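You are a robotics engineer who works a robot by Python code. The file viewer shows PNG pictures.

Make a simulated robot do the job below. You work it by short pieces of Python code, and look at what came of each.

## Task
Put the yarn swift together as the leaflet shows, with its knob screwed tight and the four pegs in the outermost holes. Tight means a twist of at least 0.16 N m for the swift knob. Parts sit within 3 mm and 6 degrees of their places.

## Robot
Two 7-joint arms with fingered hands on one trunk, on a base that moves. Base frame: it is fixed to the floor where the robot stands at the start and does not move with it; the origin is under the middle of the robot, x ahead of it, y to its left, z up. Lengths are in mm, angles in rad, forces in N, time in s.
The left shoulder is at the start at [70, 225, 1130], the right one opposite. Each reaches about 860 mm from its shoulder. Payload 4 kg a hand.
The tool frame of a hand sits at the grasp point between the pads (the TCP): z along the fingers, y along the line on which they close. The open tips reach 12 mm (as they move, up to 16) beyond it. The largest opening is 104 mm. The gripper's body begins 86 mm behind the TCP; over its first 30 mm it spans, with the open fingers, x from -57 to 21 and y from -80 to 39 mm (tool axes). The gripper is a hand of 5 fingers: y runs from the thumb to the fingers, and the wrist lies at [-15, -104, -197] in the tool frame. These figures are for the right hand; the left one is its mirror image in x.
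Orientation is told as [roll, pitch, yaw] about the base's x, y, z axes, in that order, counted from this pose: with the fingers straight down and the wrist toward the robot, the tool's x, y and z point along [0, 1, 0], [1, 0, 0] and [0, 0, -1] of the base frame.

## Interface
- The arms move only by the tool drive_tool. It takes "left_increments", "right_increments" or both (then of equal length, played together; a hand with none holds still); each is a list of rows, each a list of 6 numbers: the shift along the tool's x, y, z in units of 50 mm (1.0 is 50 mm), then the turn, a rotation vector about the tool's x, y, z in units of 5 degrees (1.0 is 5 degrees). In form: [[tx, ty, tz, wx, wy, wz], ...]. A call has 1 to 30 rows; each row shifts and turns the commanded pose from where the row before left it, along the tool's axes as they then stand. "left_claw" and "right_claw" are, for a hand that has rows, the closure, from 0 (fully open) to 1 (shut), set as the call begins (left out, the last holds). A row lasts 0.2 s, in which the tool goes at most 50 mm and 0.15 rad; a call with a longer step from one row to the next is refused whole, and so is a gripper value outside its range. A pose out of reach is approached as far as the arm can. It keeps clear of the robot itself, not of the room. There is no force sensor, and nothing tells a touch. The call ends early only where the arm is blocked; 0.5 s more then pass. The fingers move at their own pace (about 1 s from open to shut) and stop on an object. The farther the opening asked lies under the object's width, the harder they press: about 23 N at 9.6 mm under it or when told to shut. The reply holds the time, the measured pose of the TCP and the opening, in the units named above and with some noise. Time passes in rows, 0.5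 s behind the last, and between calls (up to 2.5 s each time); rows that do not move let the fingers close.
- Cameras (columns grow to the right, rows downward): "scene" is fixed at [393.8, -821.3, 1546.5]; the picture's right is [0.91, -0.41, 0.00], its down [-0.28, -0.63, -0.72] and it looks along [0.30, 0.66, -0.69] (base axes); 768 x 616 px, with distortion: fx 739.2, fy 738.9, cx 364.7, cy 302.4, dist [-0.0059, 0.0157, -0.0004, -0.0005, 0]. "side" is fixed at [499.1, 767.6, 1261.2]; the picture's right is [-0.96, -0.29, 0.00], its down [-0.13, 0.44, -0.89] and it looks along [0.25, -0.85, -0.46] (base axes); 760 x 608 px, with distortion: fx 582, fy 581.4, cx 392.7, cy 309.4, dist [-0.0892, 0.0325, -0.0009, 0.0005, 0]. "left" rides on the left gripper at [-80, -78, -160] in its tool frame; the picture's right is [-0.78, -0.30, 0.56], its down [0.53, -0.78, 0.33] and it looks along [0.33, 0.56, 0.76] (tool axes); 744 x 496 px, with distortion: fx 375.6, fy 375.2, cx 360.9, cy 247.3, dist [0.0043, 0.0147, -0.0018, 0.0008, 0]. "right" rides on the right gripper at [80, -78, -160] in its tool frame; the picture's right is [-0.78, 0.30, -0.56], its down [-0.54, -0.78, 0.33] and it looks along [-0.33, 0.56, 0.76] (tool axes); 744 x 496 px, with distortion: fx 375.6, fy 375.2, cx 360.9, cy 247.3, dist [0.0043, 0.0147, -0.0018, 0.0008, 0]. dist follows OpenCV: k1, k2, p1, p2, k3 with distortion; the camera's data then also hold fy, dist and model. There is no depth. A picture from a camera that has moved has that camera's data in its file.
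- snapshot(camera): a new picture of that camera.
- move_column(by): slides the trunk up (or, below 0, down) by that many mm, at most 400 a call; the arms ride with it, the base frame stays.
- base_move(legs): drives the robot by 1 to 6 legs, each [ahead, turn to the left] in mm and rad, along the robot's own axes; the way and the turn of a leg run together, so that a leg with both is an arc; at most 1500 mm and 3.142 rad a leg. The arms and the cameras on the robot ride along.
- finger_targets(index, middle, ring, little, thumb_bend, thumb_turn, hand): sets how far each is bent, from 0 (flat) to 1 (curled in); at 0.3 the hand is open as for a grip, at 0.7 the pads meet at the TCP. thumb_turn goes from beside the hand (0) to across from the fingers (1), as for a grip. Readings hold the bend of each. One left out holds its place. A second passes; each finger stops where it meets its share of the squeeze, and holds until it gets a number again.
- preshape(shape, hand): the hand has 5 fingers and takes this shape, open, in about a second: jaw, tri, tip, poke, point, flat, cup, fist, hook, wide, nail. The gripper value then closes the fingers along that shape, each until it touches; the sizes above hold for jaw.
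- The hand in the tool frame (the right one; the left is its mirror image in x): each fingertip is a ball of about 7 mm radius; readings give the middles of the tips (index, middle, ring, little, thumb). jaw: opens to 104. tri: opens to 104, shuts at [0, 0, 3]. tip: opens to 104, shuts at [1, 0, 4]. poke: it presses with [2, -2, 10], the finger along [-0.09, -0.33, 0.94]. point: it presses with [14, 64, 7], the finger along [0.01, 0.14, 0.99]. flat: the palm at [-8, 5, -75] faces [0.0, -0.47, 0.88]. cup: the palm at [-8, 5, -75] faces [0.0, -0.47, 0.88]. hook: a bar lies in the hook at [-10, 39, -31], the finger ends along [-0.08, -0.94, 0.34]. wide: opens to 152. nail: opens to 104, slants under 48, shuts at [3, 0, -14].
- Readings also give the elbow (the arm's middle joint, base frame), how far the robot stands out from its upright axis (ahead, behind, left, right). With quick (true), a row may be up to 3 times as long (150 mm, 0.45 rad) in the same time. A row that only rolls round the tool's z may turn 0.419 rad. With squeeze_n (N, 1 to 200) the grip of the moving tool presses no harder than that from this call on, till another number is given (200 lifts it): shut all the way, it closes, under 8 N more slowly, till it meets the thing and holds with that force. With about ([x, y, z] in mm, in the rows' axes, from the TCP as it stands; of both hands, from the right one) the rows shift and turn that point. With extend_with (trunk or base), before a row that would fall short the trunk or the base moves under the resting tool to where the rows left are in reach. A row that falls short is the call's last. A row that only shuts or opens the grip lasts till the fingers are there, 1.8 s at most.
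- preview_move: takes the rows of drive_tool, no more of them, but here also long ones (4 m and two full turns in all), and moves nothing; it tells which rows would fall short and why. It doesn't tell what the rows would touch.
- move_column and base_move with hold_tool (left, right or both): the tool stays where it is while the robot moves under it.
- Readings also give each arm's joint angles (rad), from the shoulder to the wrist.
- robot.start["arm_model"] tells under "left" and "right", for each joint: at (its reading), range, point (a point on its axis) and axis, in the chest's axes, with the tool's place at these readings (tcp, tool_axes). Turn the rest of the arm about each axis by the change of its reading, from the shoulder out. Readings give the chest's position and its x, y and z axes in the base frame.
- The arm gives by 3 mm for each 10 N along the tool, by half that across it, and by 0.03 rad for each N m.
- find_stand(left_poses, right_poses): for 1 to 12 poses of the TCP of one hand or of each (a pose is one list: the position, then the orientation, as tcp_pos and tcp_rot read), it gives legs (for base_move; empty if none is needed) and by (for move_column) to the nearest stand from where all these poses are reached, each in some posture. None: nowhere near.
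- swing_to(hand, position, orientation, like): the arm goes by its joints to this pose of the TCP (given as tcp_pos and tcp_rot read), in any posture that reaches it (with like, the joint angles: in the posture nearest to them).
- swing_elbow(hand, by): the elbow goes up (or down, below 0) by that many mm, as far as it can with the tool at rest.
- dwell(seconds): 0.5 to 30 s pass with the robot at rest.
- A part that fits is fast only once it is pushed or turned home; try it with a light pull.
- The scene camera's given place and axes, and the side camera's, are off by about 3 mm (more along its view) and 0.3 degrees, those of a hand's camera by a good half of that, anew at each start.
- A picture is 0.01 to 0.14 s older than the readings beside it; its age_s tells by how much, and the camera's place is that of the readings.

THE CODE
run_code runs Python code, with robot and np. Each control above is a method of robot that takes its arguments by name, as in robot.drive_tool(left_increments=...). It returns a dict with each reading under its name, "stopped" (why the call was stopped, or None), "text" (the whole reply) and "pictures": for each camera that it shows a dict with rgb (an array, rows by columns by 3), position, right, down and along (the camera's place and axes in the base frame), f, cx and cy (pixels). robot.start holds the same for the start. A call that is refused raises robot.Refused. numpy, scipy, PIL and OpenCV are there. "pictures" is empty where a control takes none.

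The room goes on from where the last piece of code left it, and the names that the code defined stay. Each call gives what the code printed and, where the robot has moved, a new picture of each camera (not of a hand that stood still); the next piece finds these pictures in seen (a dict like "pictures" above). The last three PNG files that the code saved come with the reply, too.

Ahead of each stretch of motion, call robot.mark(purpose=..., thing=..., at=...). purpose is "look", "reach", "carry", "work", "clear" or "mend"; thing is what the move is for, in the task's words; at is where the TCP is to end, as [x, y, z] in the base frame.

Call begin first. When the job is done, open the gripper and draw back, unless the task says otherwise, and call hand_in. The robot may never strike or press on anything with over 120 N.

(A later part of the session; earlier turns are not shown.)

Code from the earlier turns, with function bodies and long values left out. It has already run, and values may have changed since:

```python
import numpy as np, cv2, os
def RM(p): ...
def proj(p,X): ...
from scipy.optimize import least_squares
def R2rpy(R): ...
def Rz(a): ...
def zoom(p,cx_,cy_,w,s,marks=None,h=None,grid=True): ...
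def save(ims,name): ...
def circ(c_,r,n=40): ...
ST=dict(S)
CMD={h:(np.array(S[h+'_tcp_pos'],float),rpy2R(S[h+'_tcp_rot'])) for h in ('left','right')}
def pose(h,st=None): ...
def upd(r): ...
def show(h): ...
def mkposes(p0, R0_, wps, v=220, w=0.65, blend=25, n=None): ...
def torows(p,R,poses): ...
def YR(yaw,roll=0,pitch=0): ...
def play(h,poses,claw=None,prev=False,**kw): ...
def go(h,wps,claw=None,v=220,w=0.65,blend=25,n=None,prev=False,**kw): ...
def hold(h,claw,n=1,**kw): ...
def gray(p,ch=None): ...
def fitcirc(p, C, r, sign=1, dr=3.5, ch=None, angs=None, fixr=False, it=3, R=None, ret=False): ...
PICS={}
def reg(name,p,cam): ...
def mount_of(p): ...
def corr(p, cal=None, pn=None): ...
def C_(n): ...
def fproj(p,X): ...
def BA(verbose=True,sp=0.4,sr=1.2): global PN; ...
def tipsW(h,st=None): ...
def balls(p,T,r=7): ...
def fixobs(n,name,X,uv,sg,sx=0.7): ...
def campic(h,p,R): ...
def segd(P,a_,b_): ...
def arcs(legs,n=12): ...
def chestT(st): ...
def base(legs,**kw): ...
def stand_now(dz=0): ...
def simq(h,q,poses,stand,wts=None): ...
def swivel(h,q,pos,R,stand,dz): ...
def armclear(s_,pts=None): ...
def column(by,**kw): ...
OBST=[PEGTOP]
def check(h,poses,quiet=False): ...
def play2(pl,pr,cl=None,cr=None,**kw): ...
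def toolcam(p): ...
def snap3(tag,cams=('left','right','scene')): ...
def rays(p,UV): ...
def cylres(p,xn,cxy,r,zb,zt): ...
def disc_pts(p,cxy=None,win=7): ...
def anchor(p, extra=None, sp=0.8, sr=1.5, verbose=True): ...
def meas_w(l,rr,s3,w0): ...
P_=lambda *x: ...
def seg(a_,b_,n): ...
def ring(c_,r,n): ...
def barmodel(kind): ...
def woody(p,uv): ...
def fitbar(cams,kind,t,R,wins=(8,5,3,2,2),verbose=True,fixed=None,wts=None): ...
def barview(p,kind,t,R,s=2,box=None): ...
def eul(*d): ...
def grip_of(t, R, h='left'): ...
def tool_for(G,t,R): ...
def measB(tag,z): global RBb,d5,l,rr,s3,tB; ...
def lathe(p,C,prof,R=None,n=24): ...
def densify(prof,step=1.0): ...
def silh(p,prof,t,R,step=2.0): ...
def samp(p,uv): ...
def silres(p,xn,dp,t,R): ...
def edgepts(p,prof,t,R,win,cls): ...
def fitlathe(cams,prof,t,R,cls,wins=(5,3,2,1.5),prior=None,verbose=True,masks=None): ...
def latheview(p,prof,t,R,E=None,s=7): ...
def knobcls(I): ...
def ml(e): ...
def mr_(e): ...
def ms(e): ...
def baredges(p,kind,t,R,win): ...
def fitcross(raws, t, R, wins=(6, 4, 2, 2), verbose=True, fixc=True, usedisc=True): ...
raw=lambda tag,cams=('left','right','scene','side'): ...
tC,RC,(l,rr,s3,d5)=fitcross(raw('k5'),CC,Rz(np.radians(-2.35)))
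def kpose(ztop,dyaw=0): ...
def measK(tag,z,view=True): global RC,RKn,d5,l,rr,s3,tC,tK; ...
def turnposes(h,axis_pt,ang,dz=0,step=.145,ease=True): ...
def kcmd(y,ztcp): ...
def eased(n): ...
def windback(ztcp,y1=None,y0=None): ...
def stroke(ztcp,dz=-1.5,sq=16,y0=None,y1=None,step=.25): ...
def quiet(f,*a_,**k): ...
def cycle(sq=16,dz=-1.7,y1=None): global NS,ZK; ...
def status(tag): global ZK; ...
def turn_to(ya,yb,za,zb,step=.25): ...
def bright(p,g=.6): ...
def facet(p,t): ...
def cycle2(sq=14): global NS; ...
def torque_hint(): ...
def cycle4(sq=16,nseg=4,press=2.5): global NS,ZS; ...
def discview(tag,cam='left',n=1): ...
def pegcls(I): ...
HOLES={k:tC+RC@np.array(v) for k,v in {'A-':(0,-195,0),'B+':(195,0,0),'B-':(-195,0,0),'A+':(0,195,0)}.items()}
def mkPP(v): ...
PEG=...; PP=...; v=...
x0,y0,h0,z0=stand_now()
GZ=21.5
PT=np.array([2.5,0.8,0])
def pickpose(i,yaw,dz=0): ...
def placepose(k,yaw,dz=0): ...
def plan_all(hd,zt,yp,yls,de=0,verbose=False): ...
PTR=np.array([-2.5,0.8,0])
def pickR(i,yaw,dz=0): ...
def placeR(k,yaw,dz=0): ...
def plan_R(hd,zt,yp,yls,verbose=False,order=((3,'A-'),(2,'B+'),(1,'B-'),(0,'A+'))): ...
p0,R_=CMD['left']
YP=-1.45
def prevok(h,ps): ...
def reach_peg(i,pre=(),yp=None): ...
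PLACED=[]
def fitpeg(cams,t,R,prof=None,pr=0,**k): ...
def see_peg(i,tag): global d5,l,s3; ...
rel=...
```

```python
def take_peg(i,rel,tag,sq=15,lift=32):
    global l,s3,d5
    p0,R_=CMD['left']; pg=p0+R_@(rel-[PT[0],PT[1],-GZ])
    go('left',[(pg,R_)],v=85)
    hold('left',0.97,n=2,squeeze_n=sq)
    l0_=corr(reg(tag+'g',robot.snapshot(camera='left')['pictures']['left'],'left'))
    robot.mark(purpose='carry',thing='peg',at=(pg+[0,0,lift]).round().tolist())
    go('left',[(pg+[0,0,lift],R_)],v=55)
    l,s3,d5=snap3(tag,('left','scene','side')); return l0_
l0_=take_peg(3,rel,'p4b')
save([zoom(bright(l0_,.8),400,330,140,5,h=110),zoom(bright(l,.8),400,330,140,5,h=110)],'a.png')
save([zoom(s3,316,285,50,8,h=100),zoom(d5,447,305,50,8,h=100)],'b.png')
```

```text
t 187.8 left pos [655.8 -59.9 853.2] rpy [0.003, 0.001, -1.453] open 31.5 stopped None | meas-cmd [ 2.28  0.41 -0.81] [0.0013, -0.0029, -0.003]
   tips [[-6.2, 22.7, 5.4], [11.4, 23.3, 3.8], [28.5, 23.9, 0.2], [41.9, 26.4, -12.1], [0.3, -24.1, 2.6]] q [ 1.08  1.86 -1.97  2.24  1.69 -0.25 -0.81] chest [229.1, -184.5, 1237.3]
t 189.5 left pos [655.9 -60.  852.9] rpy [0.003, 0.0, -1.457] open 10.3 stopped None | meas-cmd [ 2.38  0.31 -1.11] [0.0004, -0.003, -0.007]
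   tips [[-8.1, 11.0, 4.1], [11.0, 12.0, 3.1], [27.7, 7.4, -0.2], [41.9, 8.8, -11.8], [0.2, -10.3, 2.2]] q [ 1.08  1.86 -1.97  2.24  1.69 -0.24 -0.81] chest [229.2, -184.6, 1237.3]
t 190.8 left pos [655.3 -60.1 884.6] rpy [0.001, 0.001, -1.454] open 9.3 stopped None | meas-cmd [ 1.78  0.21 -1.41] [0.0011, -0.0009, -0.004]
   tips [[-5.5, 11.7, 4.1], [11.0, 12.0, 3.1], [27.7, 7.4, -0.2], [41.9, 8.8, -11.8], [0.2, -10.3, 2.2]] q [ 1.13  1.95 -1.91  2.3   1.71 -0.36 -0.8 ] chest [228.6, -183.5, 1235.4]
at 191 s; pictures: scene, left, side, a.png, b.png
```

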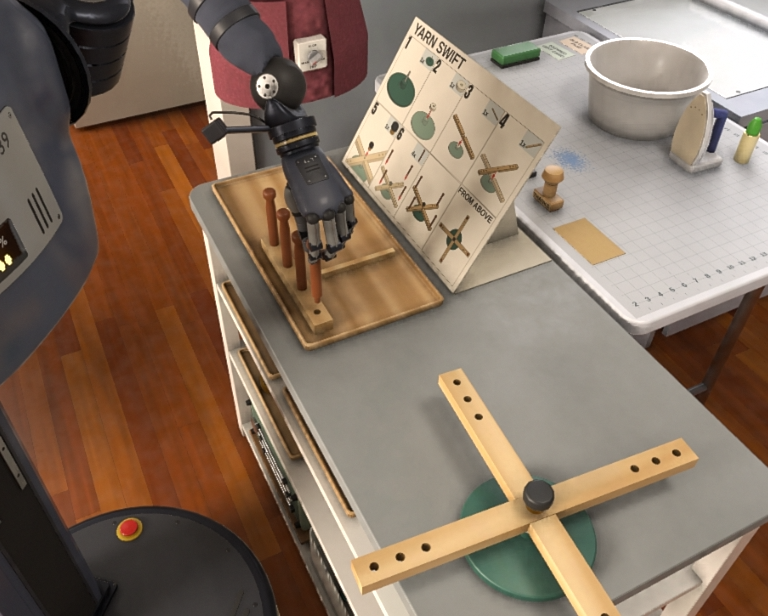

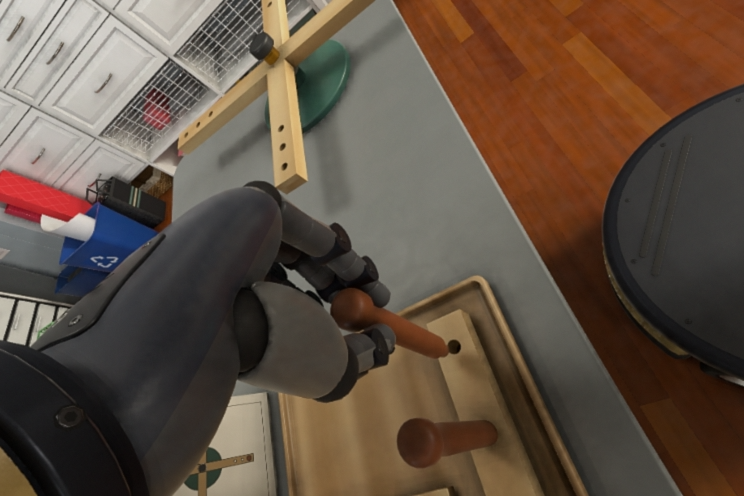

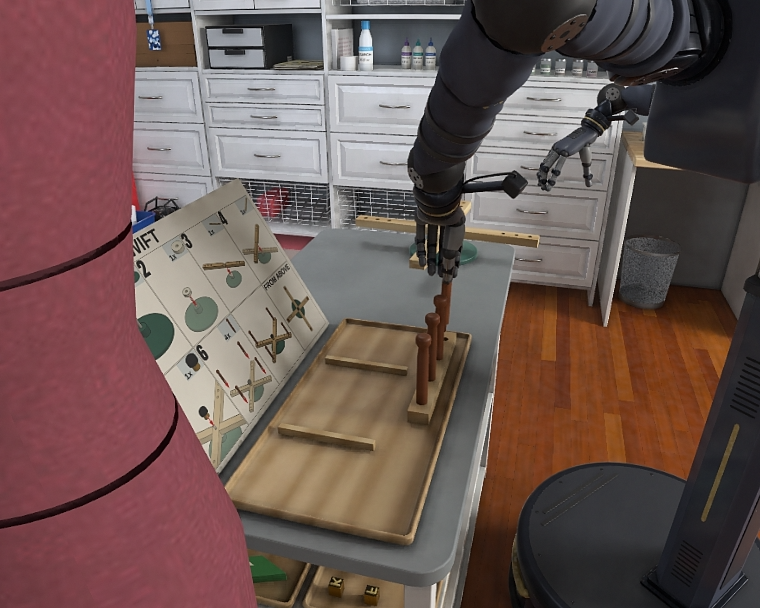

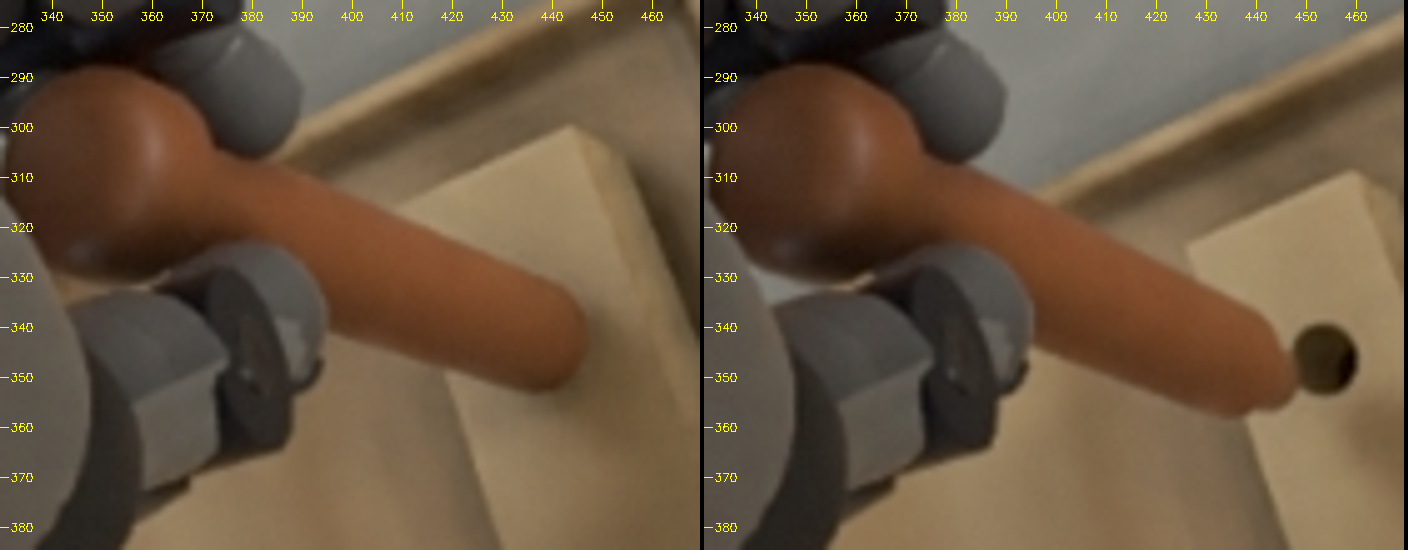

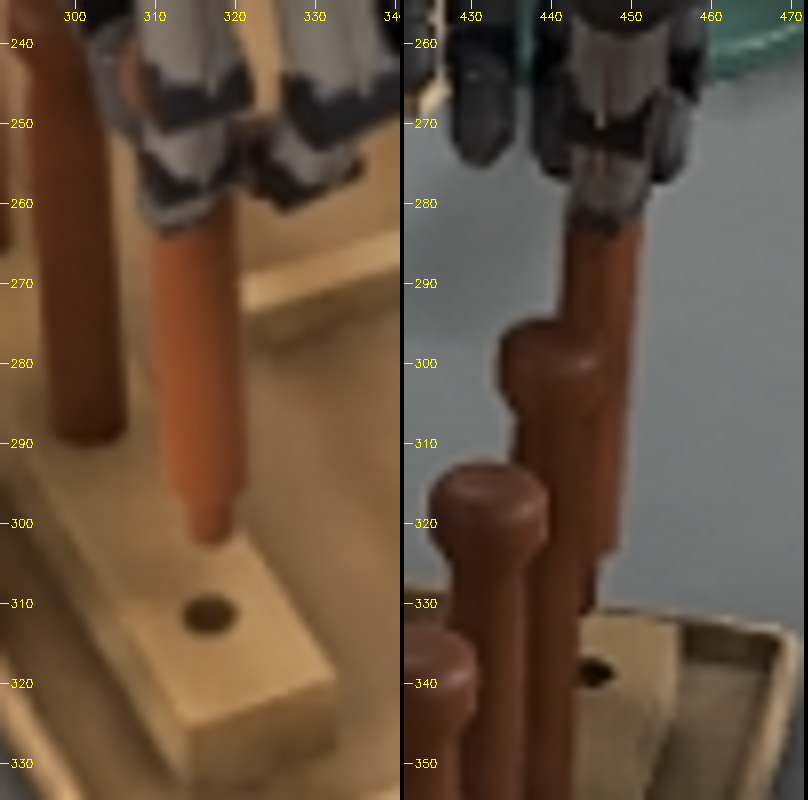

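```python
def fullPP(Ls=15,rs=4.7,L=106.7): return mkPP(np.r_[v[:8],L])+[(rs,-L-.01),(rs,-L-Ls+1.2),(rs-1,-L-Ls)]
def mlp(e): return ~(((e[:,0]<374)&(e[:,1]>322))|((e[:,0]<397)&(e[:,0]>360)&(e[:,1]>321))|((e[:,0]>366)&(e[:,0]<385)&(e[:,1]<309))|(e[:,0]<338))
PF=fullPP(); t_,R_p=PEG[3]+[0,0,32],np.eye(3)
msk=[mlp,lambda e:e[:,1]>265,lambda e:(e[:,1]>285)&((e[:,0]>445.5)|(e[:,1]<294))]
t_,R_p,E=fitlathe([l,s3,d5],PF,t_,R_p,pegcls,wins=(7,5,3,2),masks=msk)
XN=[rays(p,e) for p,e in zip([l,s3,d5],E)]
def f(x):
    Rn=cv2.Rodrigues(np.r_[x[3:5]*1e-2,0])[0]@R_p; dp=densify(fullPP(15+x[5],4.7+x[6],106.7+x[7]),.5); lc=corr(PICS['p4bleft'],None,np.r_[x[8:11],0,0,0])
    return np.concatenate([silres(p,xn,dp,t_+x[:3],Rn) for p,xn in zip([lc,s3,d5],XN)]+[x[8:11]*.4,[x[7]*.5]])
s=least_squares(f,np.zeros(11),loss='cauchy',f_scale=.3); print(s.x,np.median(np.abs(s.fun)))
PF=fullPP(15+s.x[5],4.7+s.x[6],106.7+s.x[7]); LT=121.7+s.x[5]+s.x[7]; print('total length',LT)
t_=t_+s.x[:3]; R_p=cv2.Rodrigues(np.r_[s.x[3:5]*1e-2,0])[0]@R_p; lc=corr(PICS['p4bleft'],None,np.r_[s.x[8:11],0,0,0]); print(t_,np.degrees(R_p[:2,2]),'tip',t_+R_p@[0,0,-LT])
t1,R1,_=fitlathe([lc],PF,t_,R_p,pegcls,wins=(2,2),masks=[mlp]); print('hand only tip',t1+R1@[0,0,-LT])
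save([latheview(p,PF,t_,R_p,e,s=7) for p,e in zip([lc,s3,d5],E)],'a.png')
```

```text
lathe top [656.53 -63.14 905.75] axis tilt deg [-1.17 -2.81] n [75, 38, 27] med 0.12
[-0.01  0.17 -1.4  -0.    0.02  0.71 -0.27 -0.14  0.08  0.08 -1.64] 0.1085668145073374
total length 122.27064051271518
[656.52 -62.98 904.35] [-1.16 -2.81] tip [658.99 -56.99 782.25]
lathe top [656.05 -62.52 905.17] axis tilt deg [-1.23 -2.68] n [74] med 0.09
hand only tip [658.68 -56.8  783.06]
at 191 s; pictures: a.png
```

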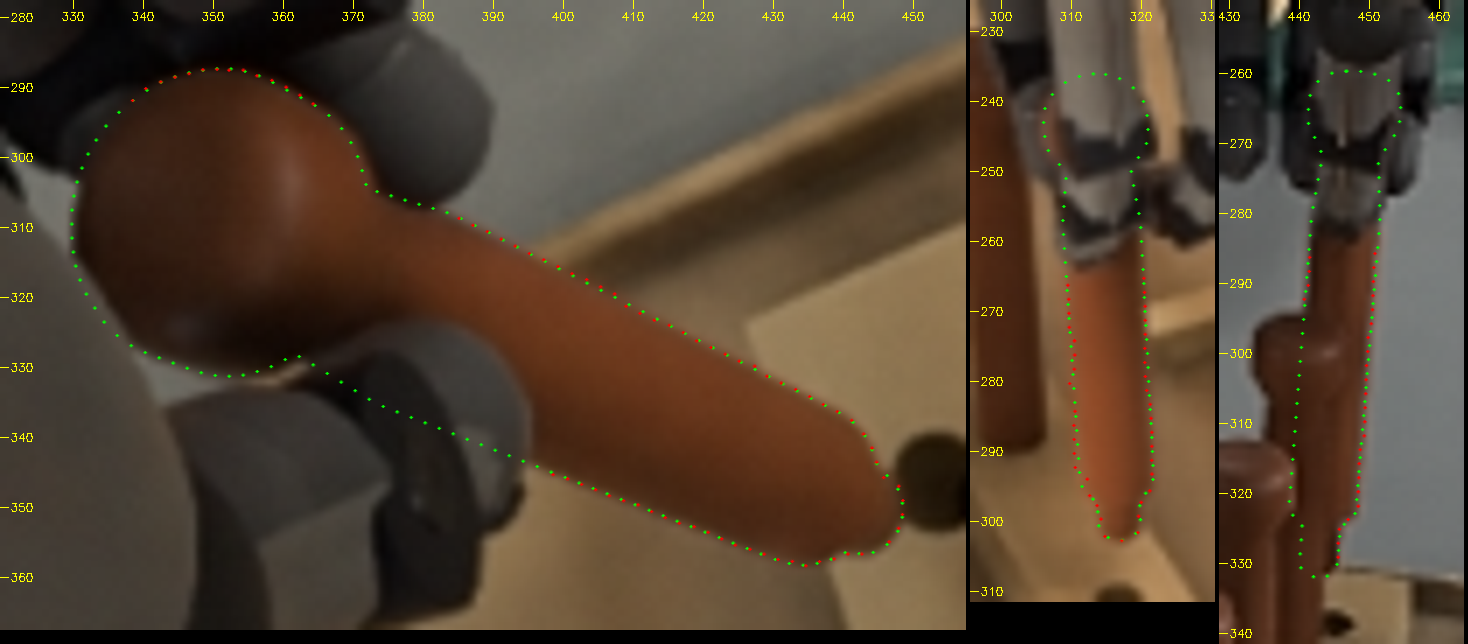

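```python
def pegtool(G,tipxyz,dyaw): return tool_for(G,np.array(tipxyz,float)+[0,0,LT],Rz(dyaw))
def carry_peg(k,yl,via,t_,R_p,zt=862):
    global DY
    G=grip_of(t_,R_p); DY=yl-R2rpy(CMD['left'][1])[2]; H=HOLES[k]
    wps=[pegtool(G,(x,y,z),DY*f_) for x,y,z,f_ in via]+[pegtool(G,(H[0],H[1],H[2]+35),DY),pegtool(G,H+[0,0,12],DY)]
    ps=mkposes(*CMD['left'],wps,v=220,blend=22); full=ps+mkposes(*ps[-1],[pegtool(G,H-[0,0,17],DY)]); c=check('left',full)
    if c['err']<1 and c['cl']>100 and c['m']>.05 and prevok('left',full[:30]):
        robot.mark(purpose='carry',thing='peg',at=full[-1][0].round().tolist()); play('left',ps); return True
    return False
HLOC={'A-':(0,-195,0),'B+':(195,0,0),'B-':(-195,0,0),'A+':(0,195,0)}
def see_insert(k,tag,ztip,fit_hole=True):
    global tC,RC,l,rr,s3,d5,tP,RP,HL
    snap3(tag,('left','right','scene','side')); tC,RC,(l,rr,s3,d5)=fitcross(raw(tag),tC,RC)
    H=tC+RC@np.array(HLOC[k]); HL=H.copy()
    tp,tR=toolcam(l); t0_=tp+tR@GT[0]; R0_=tR@GT[1]
    tP,RP,E=fitlathe([l],PF if ztip>0 else PP,t0_,R0_,pegcls,wins=(6,4,2,2),masks=[mlp],prior=lambda t,R:[(t[2]-t0_[2])*.7])
    tip=tP+RP@[0,0,-LT]; print('hole',H,'tip-hole',tip-H,'tilt',np.degrees(RP[:2,2]),'slid',tP-t0_)
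    if fit_hole:
        o=fitcirc(l,H,4.95,dr=2,fixr=True); print('hole seen',o[0]-H,o[2])
    ims=[latheview(l,PF,tP,RP,E[0],s=6)]; uv=proj(l,H); ims.append(zoom(bright(l,.8),*uv,44,9,[proj(l,circ(H,4.95,16))]))
    for p in (s3,rr,d5):
        uv=proj(p,H+[0,0,12]); Hh,Ww=p['rgb'].shape[:2]
        if 10<uv[0]<Ww-10 and 10<uv[1]<Hh-10: ims.append(zoom(p,*uv,36,8,[(silh(p,PF,tP,RP)[0],(0,255,0)),proj(p,circ(H,4.95,12))],h=50))
    save(ims[:2],'a.png')
    if len(ims)>2: save(ims[2:],'b.png')
    return tip-H
tp,tR=toolcam(lc); GT=(tR.T@(t_-tp),tR.T@R_p); print(GT[0])
if carry_peg('A-',-1.15,[(690,-110,830,.1),(745,-260,866,.4),(745,-600,866,.9)],t_,R_p): d_=see_insert('A-','p4c',12)
```

```text
[  1.08   2.34 -19.49]
check left 20 {'err': 0.04, 'm': 0.19, 'cl': 217.77, 'elz': 1144.05} end el [ 644.   -276.94 1144.05] [ 1.28 -0.07 -1.51  0.67  1.11 -0.73  0.38]
t 194.8 left pos [ 737.4 -685.4  923. ] rpy [-0.028, -0.048, -1.156] open 8.6 stopped None | meas-cmd [-2.21  0.75 -0.05] [-0.0024, 0.0011, -0.0067]
   tips [[-4.8, 11.8, 4.1], [10.7, 11.0, 3.8], [27.7, 7.4, -0.2], [41.9, 8.8, -11.8], [0.0, -10.7, 3.8]] q [ 1.32 -0.03 -1.49  0.75  1.09 -0.78  0.42] chest [229.6, -184.2, 1238.2]
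cross [ 751.8  -492.16  807.35] rpy deg [ 0.03  0.01 -2.51] n [77, 313, 300, 452] {'left': array([ 0.39,  0.08, -0.08, -0.09, -0.47,  0.51]), 'right': array([-0.08, -0.29,  1.41,  0.92,  0.06, -2.66])}
lathe top [ 740.96 -685.1   943.43] axis tilt deg [1.76 1.23] n [33] med 0.06
hole [ 743.26 -686.97  807.23] tip-hole [-6.06 -0.76 14.01] tilt [1.76 1.23] slid [ 1.26  1.06 -0.02]
hole seen [-0.22  0.07  0.  ] 0.09789000212799603
at 195 s; pictures: scene, left, side, a.png, b.png
```

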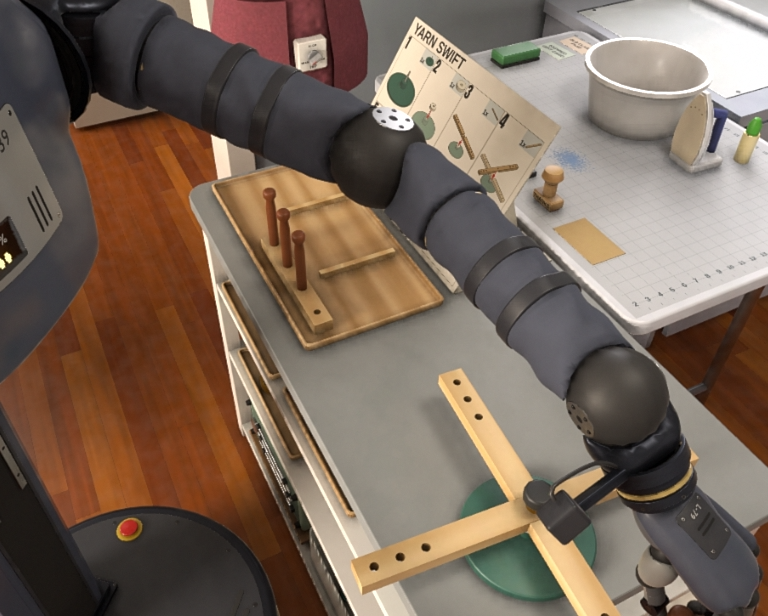

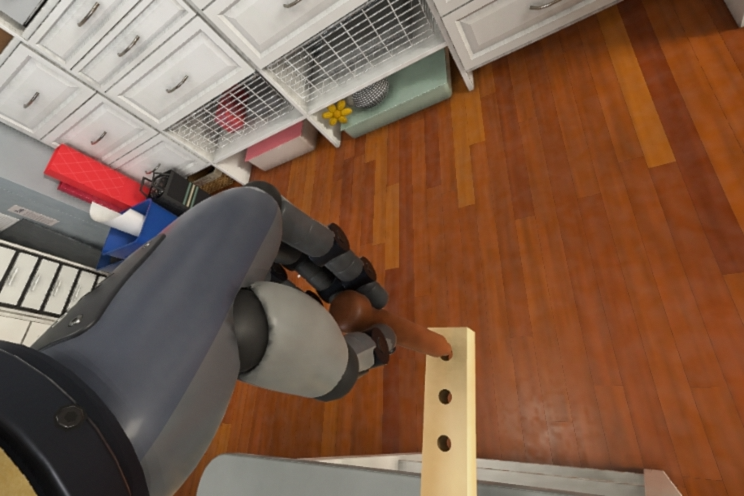

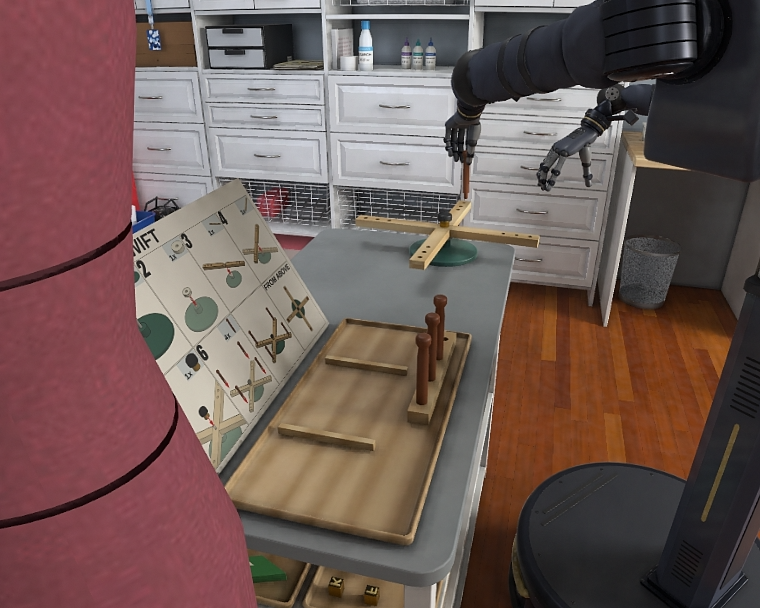

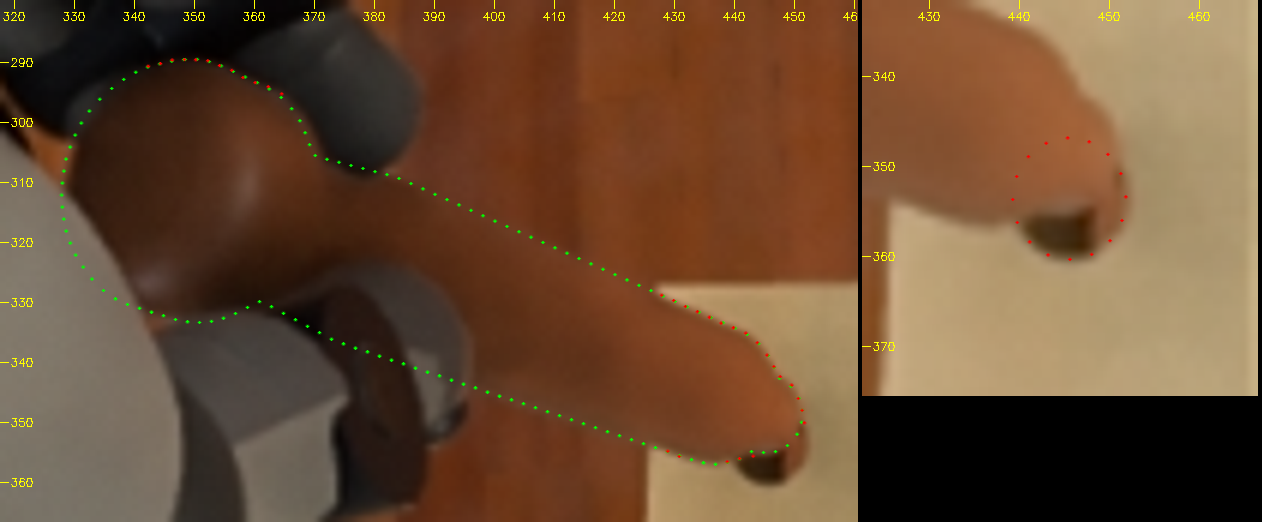

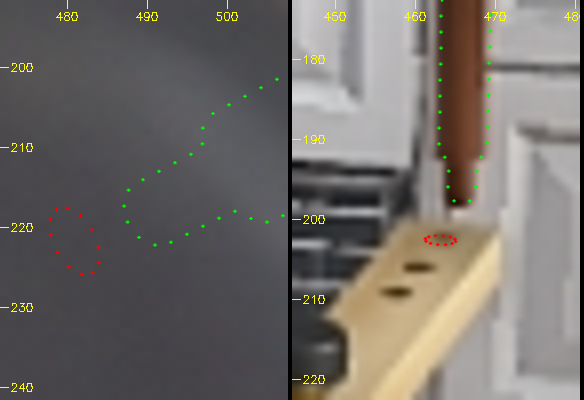

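```python
G=grip_of(tP,RP); print(G)
wp=pegtool(G,HL+[-0.1,0.05,3.0],0); print(wp[0],R2rpy(wp[1]),R2rpy(CMD['left'][1]))
robot.mark(purpose='carry',thing='peg',at=pegtool(G,HL-[0,0,16],0)[0].round().tolist())
go('left',[wp],v=50)
d=see_insert('A-','p4d',3)
```

```text
(array([  1.12,   0.54, -20.41]), array([[ 0.99,  0.12,  0.01],
       [ 0.12, -0.99,  0.04],
       [ 0.02, -0.04, -1.  ]]))
[ 742.29 -687.29  912.07] [ 0.01 -0.04 -1.45] [-0.03 -0.05 -1.15]
t 196.3 left pos [ 741.5 -687.4  910.4] rpy [0.007, -0.044, -1.454] open 8.6 stopped None | meas-cmd [-0.79 -0.11 -1.67] [-0.0053, 0.0032, -0.0038]
   tips [[-4.8, 11.8, 4.1], [10.7, 11.0, 3.8], [27.7, 7.4, -0.2], [41.9, 8.8, -11.8], [0.0, -10.7, 3.8]] q [ 1.28 -0.1  -1.36  0.54  1.36 -0.76 -0.24] chest [229.4, -184.4, 1238.2]
cross [ 751.8  -492.16  807.34] rpy deg [ 0.08  0.02 -2.47] n [79, 317, 303, 447] {'left': array([-0.56,  0.31, -0.4 ,  0.35, -0.03, -0.21]), 'right': array([-0.22, -0.38,  1.47,  0.48,  0.14, -2.4 ])}
lathe top [ 743.69 -688.25  931.21] axis tilt deg [-0.01  0.46] n [33] med 0.13
hole [ 743.39 -686.98  807.07] tip-hole [ 0.32 -2.25  1.87] tilt [-0.01  0.46] slid [ 1.44  0.8  -0.08]
hole seen [-0.1   0.05  0.  ] 0.09260217267567494
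at 196 s; pictures: scene, left, side, a.png, b.png
```

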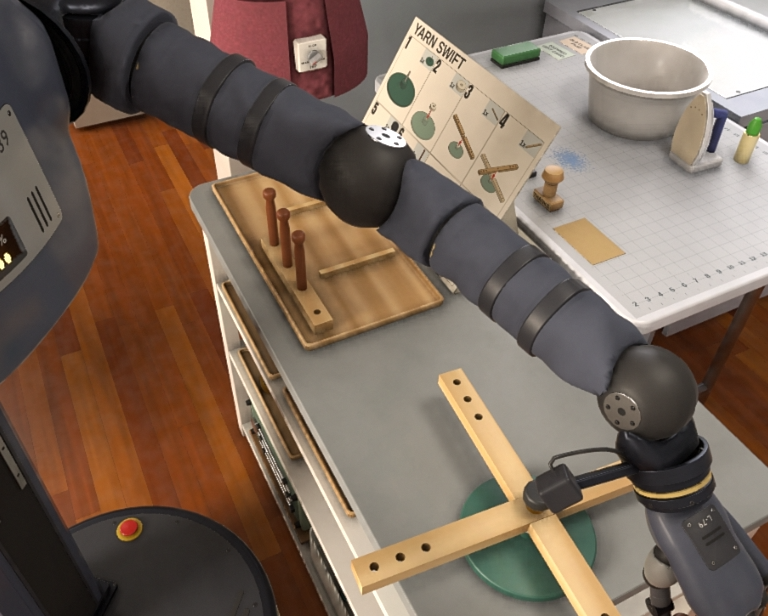

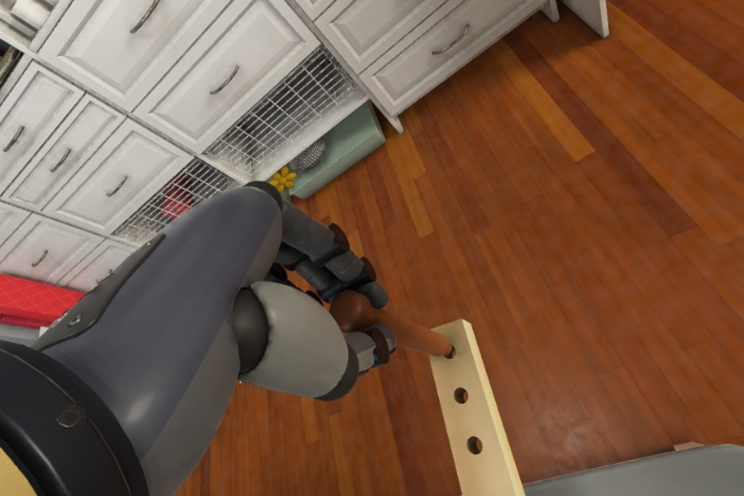

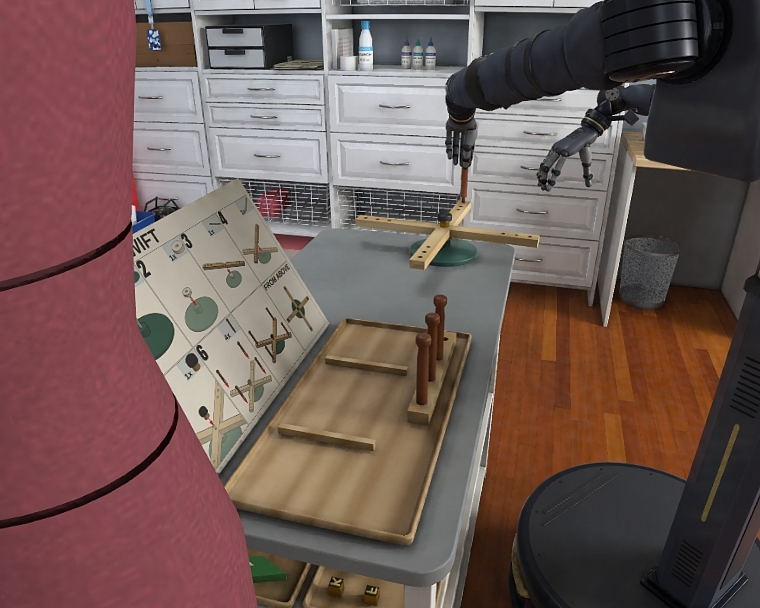

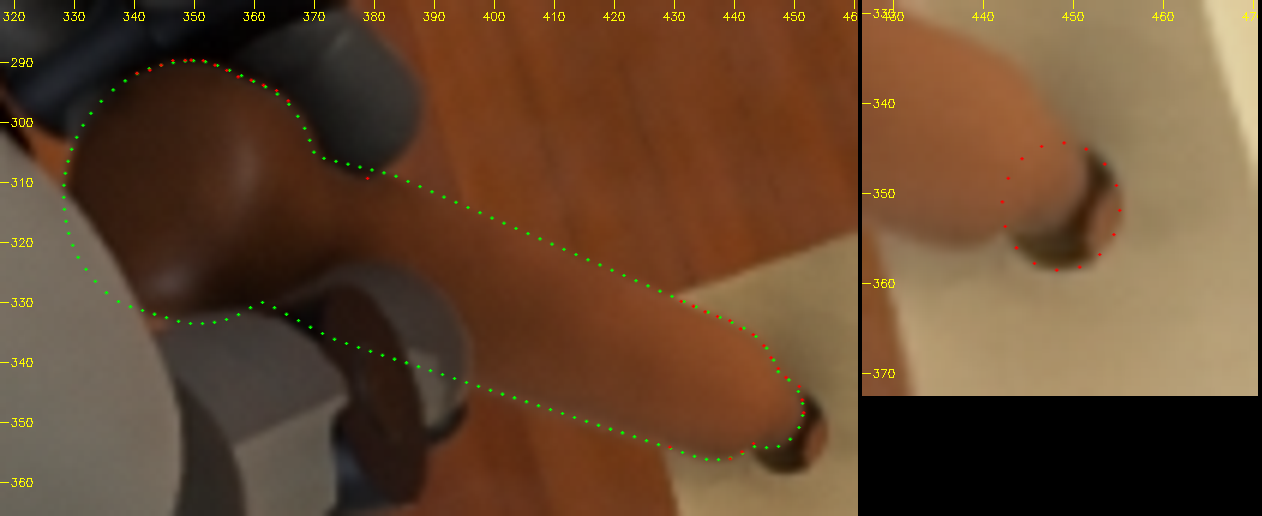

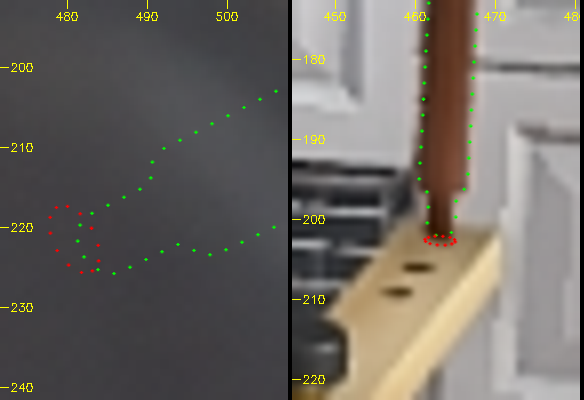

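```python
p0,R_=CMD['left']
dl=np.array([-0.42,2.3,0])
ps=[(p0+dl*.6,R_),(p0+dl,R_),(p0+dl+[0,0,-0.5],R_),(p0+dl+[0,0,-2.5],R_),(p0+dl+[0,0,-5],R_)]
play('left',ps)
d=see_insert('A-','p4e',-3,fit_hole=False)
```

```text
t 197.6 left pos [ 741.6 -685.2  904.9] rpy [0.007, -0.044, -1.454] open 8.7 stopped None | meas-cmd [-0.27 -0.21 -2.17] [-0.0053, 0.0032, -0.0038]
   tips [[-6.3, 11.0, 4.4], [10.9, 12.0, 4.2], [27.7, 7.4, -0.2], [41.9, 8.8, -11.8], [1.0, -12.3, 2.9]] q [ 1.27 -0.09 -1.36  0.55  1.35 -0.76 -0.23] chest [229.2, -184.7, 1238.2]
cross [ 751.71 -492.07  807.41] rpy deg [-0.09  0.03 -2.28] n [75, 318, 304, 448] {'left': array([-0.37,  0.36,  0.45,  0.36, -0.2 , -0.45]), 'right': array([ 0.33, -1.34,  0.68, -1.07,  1.75, -0.76])}
lathe top [ 742.27 -686.08  927.21] axis tilt deg [-0.18  0.27] n [39] med 0.15
hole [ 743.97 -686.91  807.72] tip-hole [-1.31  0.25 -2.77] tilt [-0.18  0.27] slid [ 1.3   1.21 -0.06]
at 198 s; pictures: scene, left, side, a.png, b.png
```

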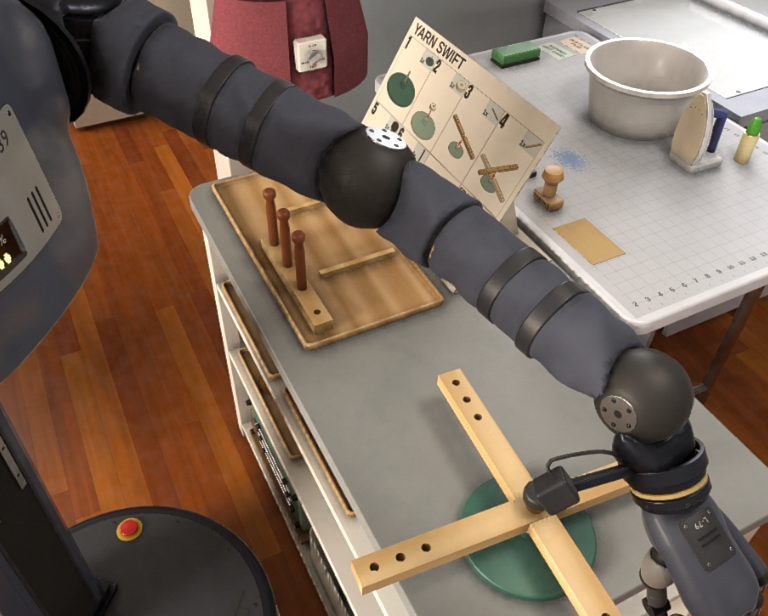

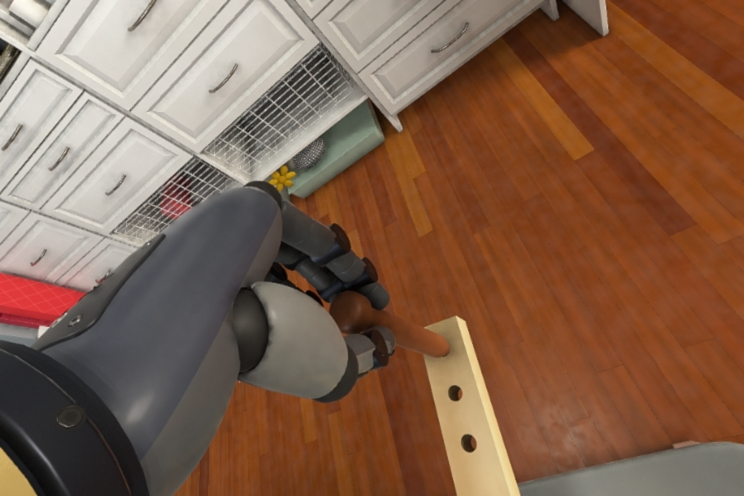

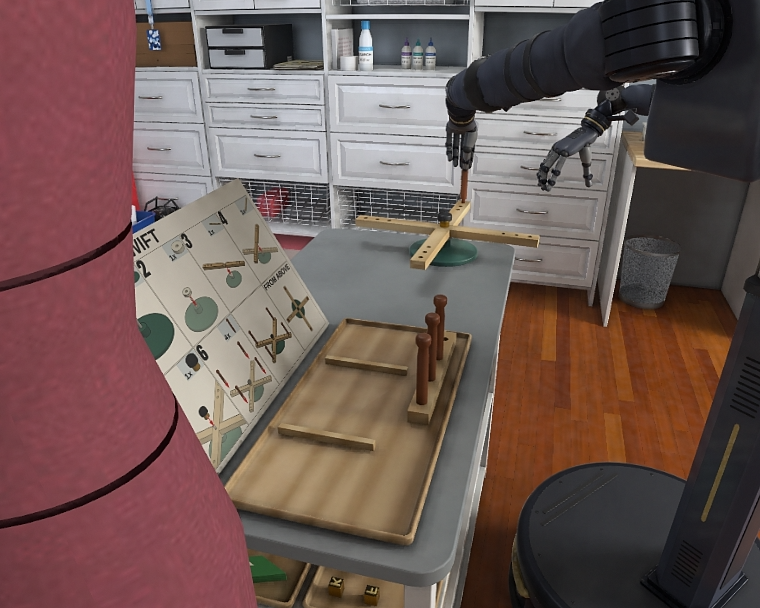

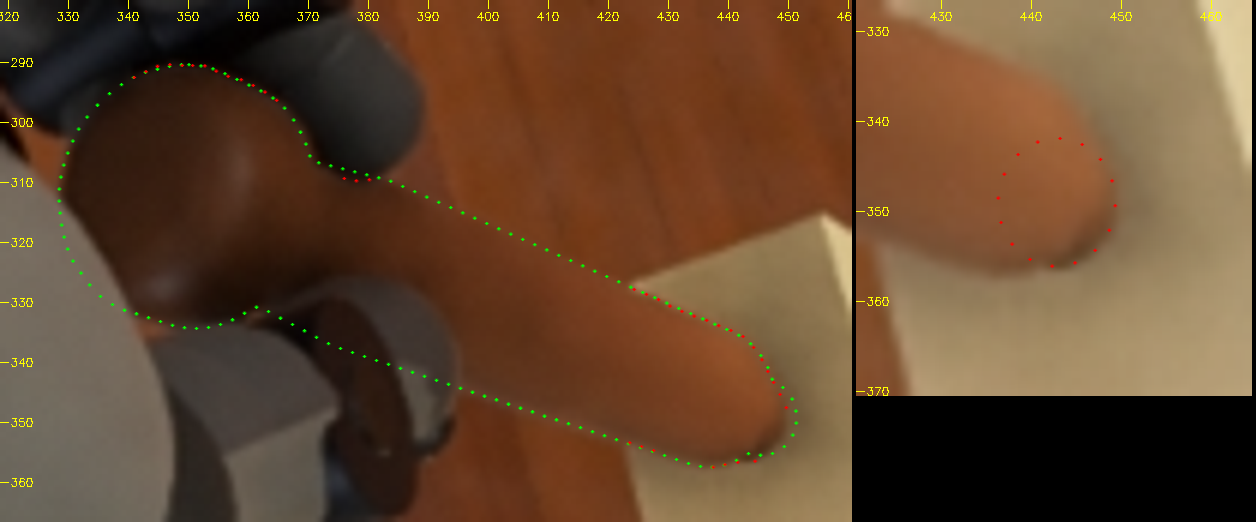

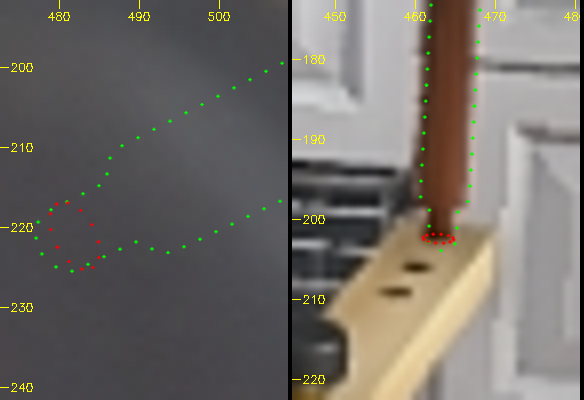

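```python
p0,R_=CMD['left']
robot.mark(purpose='work',thing='peg',at=(p0+[0,0,-15]).round().tolist())
go('left',[(p0+[0.4,0,-15],R_)],v=25)
d=see_insert('A-','p4f',-16,fit_hole=False)
```

```text
t 199.1 left pos [ 741.  -686.   890.9] rpy [0.009, -0.044, -1.454] open 7.8 stopped None | meas-cmd [-1.27 -1.01 -1.17] [-0.0051, 0.0012, -0.0037]
   tips [[-6.0, 8.7, 3.5], [10.8, 11.0, 2.8], [27.7, 7.4, -0.2], [41.7, 7.7, -12.2], [-1.6, -11.3, 2.7]] q [ 1.25 -0.12 -1.34  0.48  1.36 -0.74 -0.28] chest [229.2, -184.6, 1238.2]
cross [ 751.84 -492.23  807.52] rpy deg [ 1.04  0.03 -2.05] n [70, 315, 304, 446] {'left': array([-0.98, -0.11, -0.26,  0.68, -0.2 , -1.13]), 'right': array([ 0.48, -1.13,  0.44, -1.28,  0.94, -0.27])}
lathe top [ 743.74 -686.1   911.94] axis tilt deg [-0.17  0.21] n [50] med 0.11
hole [ 744.87 -687.07  803.99] tip-hole [ -0.76   0.53 -14.32] tilt [-0.17  0.21] slid [ 2.    1.14 -0.08]
at 199 s; pictures: scene, left, side, a.png, b.png
```

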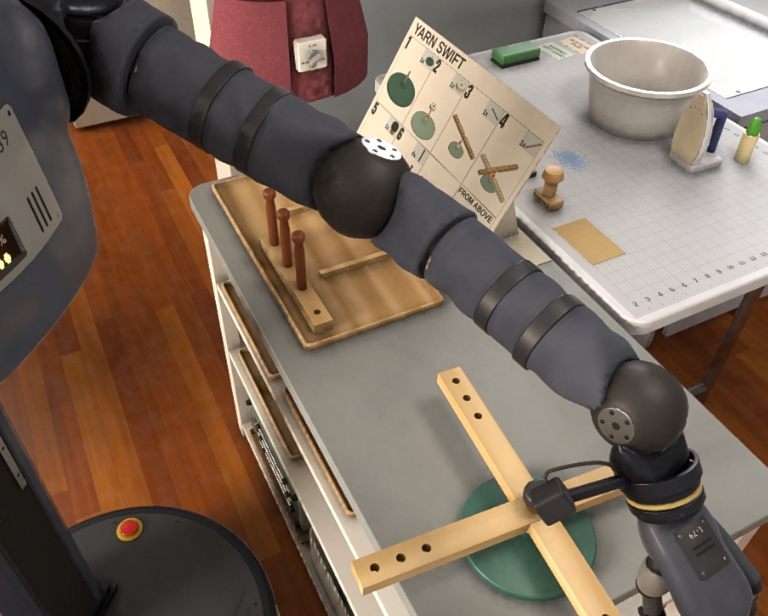

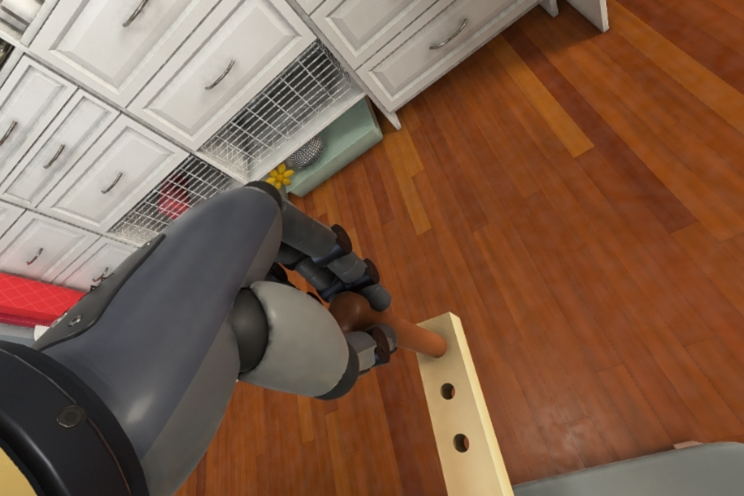

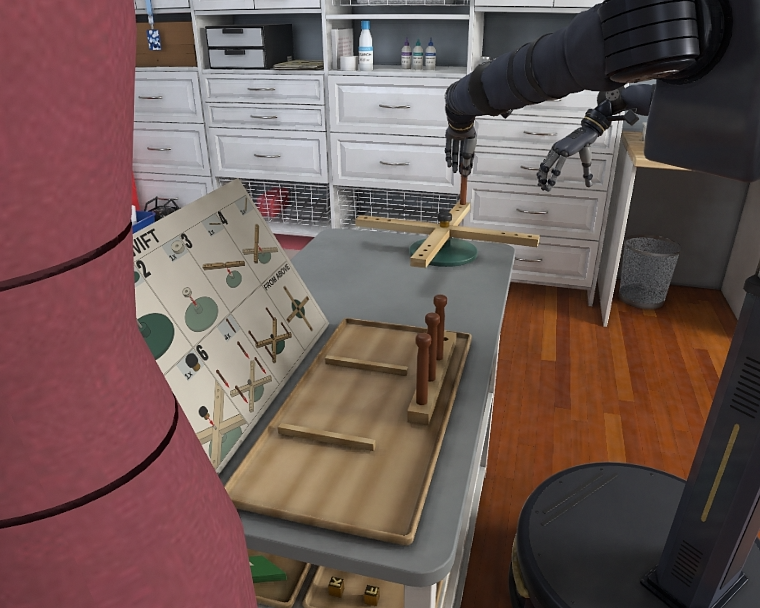

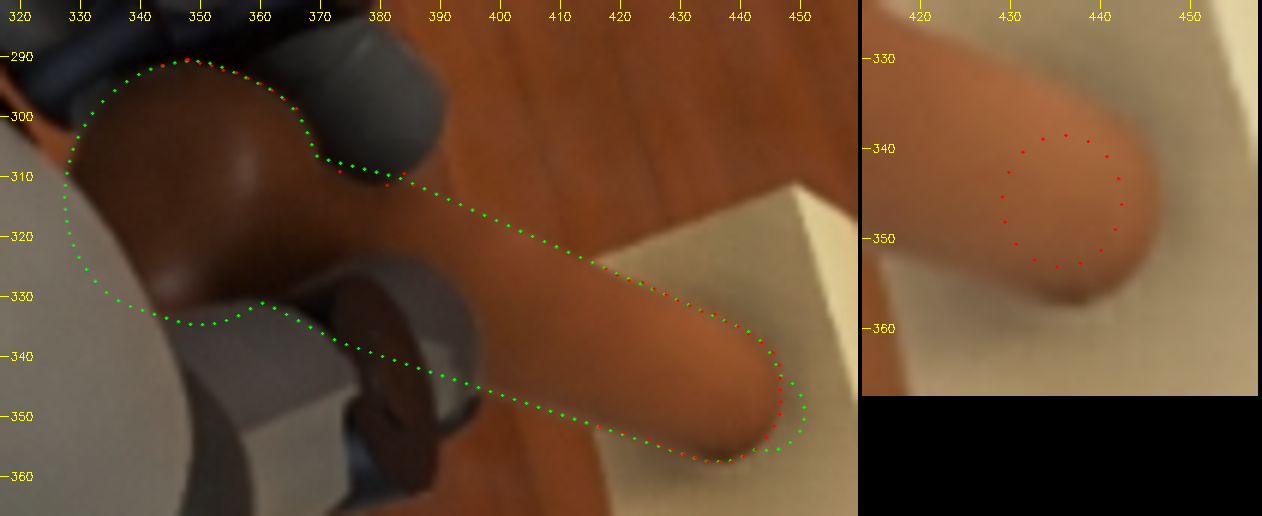

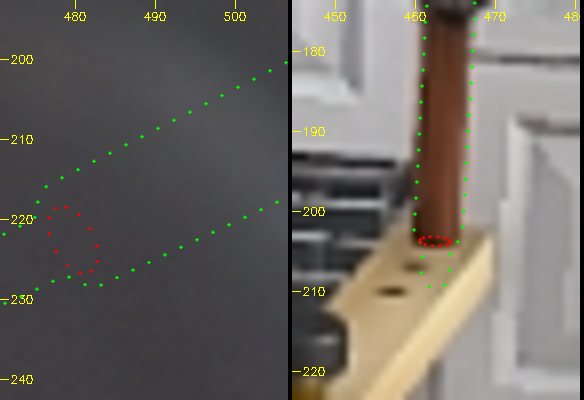

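```python
print(PP,PF,HLOC)
for tg in ['p4d','p4e','p4f']:
    print(tg,[k for k in PICS if k.startswith(tg)])
a=[zoom(PICS[t+'side'],445,235,110,4) for t in ('p4d','p4f')]
save(a,'a.png')
a=[zoom(PICS[t+'right'],*proj(PICS[t+'right'],tC),120,4) for t in ('p4d','p4f')]
save(a,'b.png')
```

```text
[(np.float64(8.243896358787335), 0), (np.float64(9.412541166304532), np.float64(-1.5389839301792871)), (np.float64(10.212541166304533), np.float64(-3.4199642892873046)), (np.float64(10.212541166304533), np.float64(-9.304188731471463)), (np.float64(6.225054723533274), np.float64(-17.212801667899168)), (np.float64(7.763664037891883), np.float64(-32.636161154076234)), (np.float64(7.763664037891883), np.float64(-106.7400776154127))] [(np.float64(8.243896358787335), 0), (np.float64(9.412541166304532), np.float64(-1.5389839301792871)), (np.float64(10.212541166304533), np.float64(-3.4199642892873046)), (np.float64(10.212541166304533), np.float64(-9.304188731471463)), (np.float64(6.225054723533274), np.float64(-17.212801667899168)), (np.float64(7.763664037891883), np.float64(-32.636161154076234)), (np.float64(7.763664037891883), np.float64(-106.56064048494312)), (np.float64(4.426222943502451), np.float64(-106.57064048494313)), (np.float64(4.426222943502451), np.float64(-121.07064051271517)), (np.float64(3.4262229435024514), np.float64(-122.27064051271518))] {'A-': (0, -195, 0), 'B+': (195, 0, 0), 'B-': (-195, 0, 0), 'A+': (0, 195, 0)}
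p4d ['p4dleft', 'p4dright', 'p4dscene', 'p4dside']
p4e ['p4eleft', 'p4eright', 'p4escene', 'p4eside']
p4f ['p4fleft', 'p4fright', 'p4fscene', 'p4fside']
at 199 s; pictures: a.png, b.png
```

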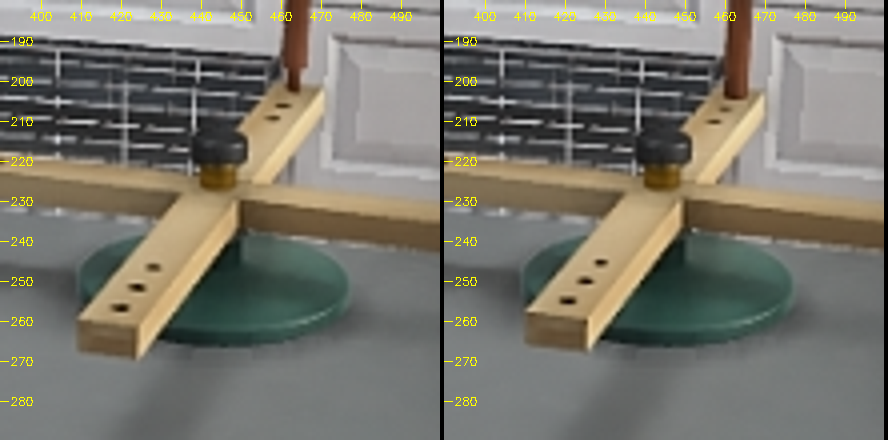

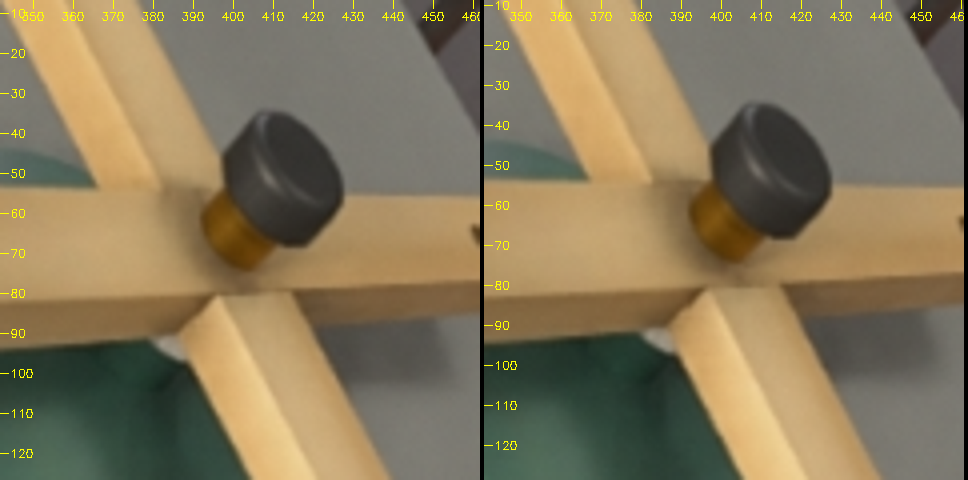

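```python
def gap(l,k,t0,R0,verbose=True):
    H=tC+RC@np.array(HLOC[k])
    pr=lambda t,R: np.r_[((t+R@[0,0,-106.7])-H)[:2]/.5]
    t,R,E=fitlathe([l],PP,t0,R0,pegcls,wins=(4,3,2,2),masks=[mlp],prior=pr,verbose=False)
    sh=t+R@[0,0,-106.7]
    print('shoulder-hole',RC.T@(sh-H),'tilt vs bar',np.degrees((RC.T@R)[:2,2]),'n',len(E[0]))
    return t,R,E
t_,R_x,E=gap(l,'A-',tP,RP)
H=tC+RC@np.array(HLOC['A-'])
uv=proj(l,H)
save([latheview(l,PP,t_,R_x,E[0],s=6),zoom(bright(l,.8),*uv,44,12,[proj(l,circ(H,7.76,24))])],'a.png')
```

```text
shoulder-hole [-0.03 -0.1  -1.02] tilt vs bar [0.15 0.86] n 49
at 199 s; pictures: a.png
```

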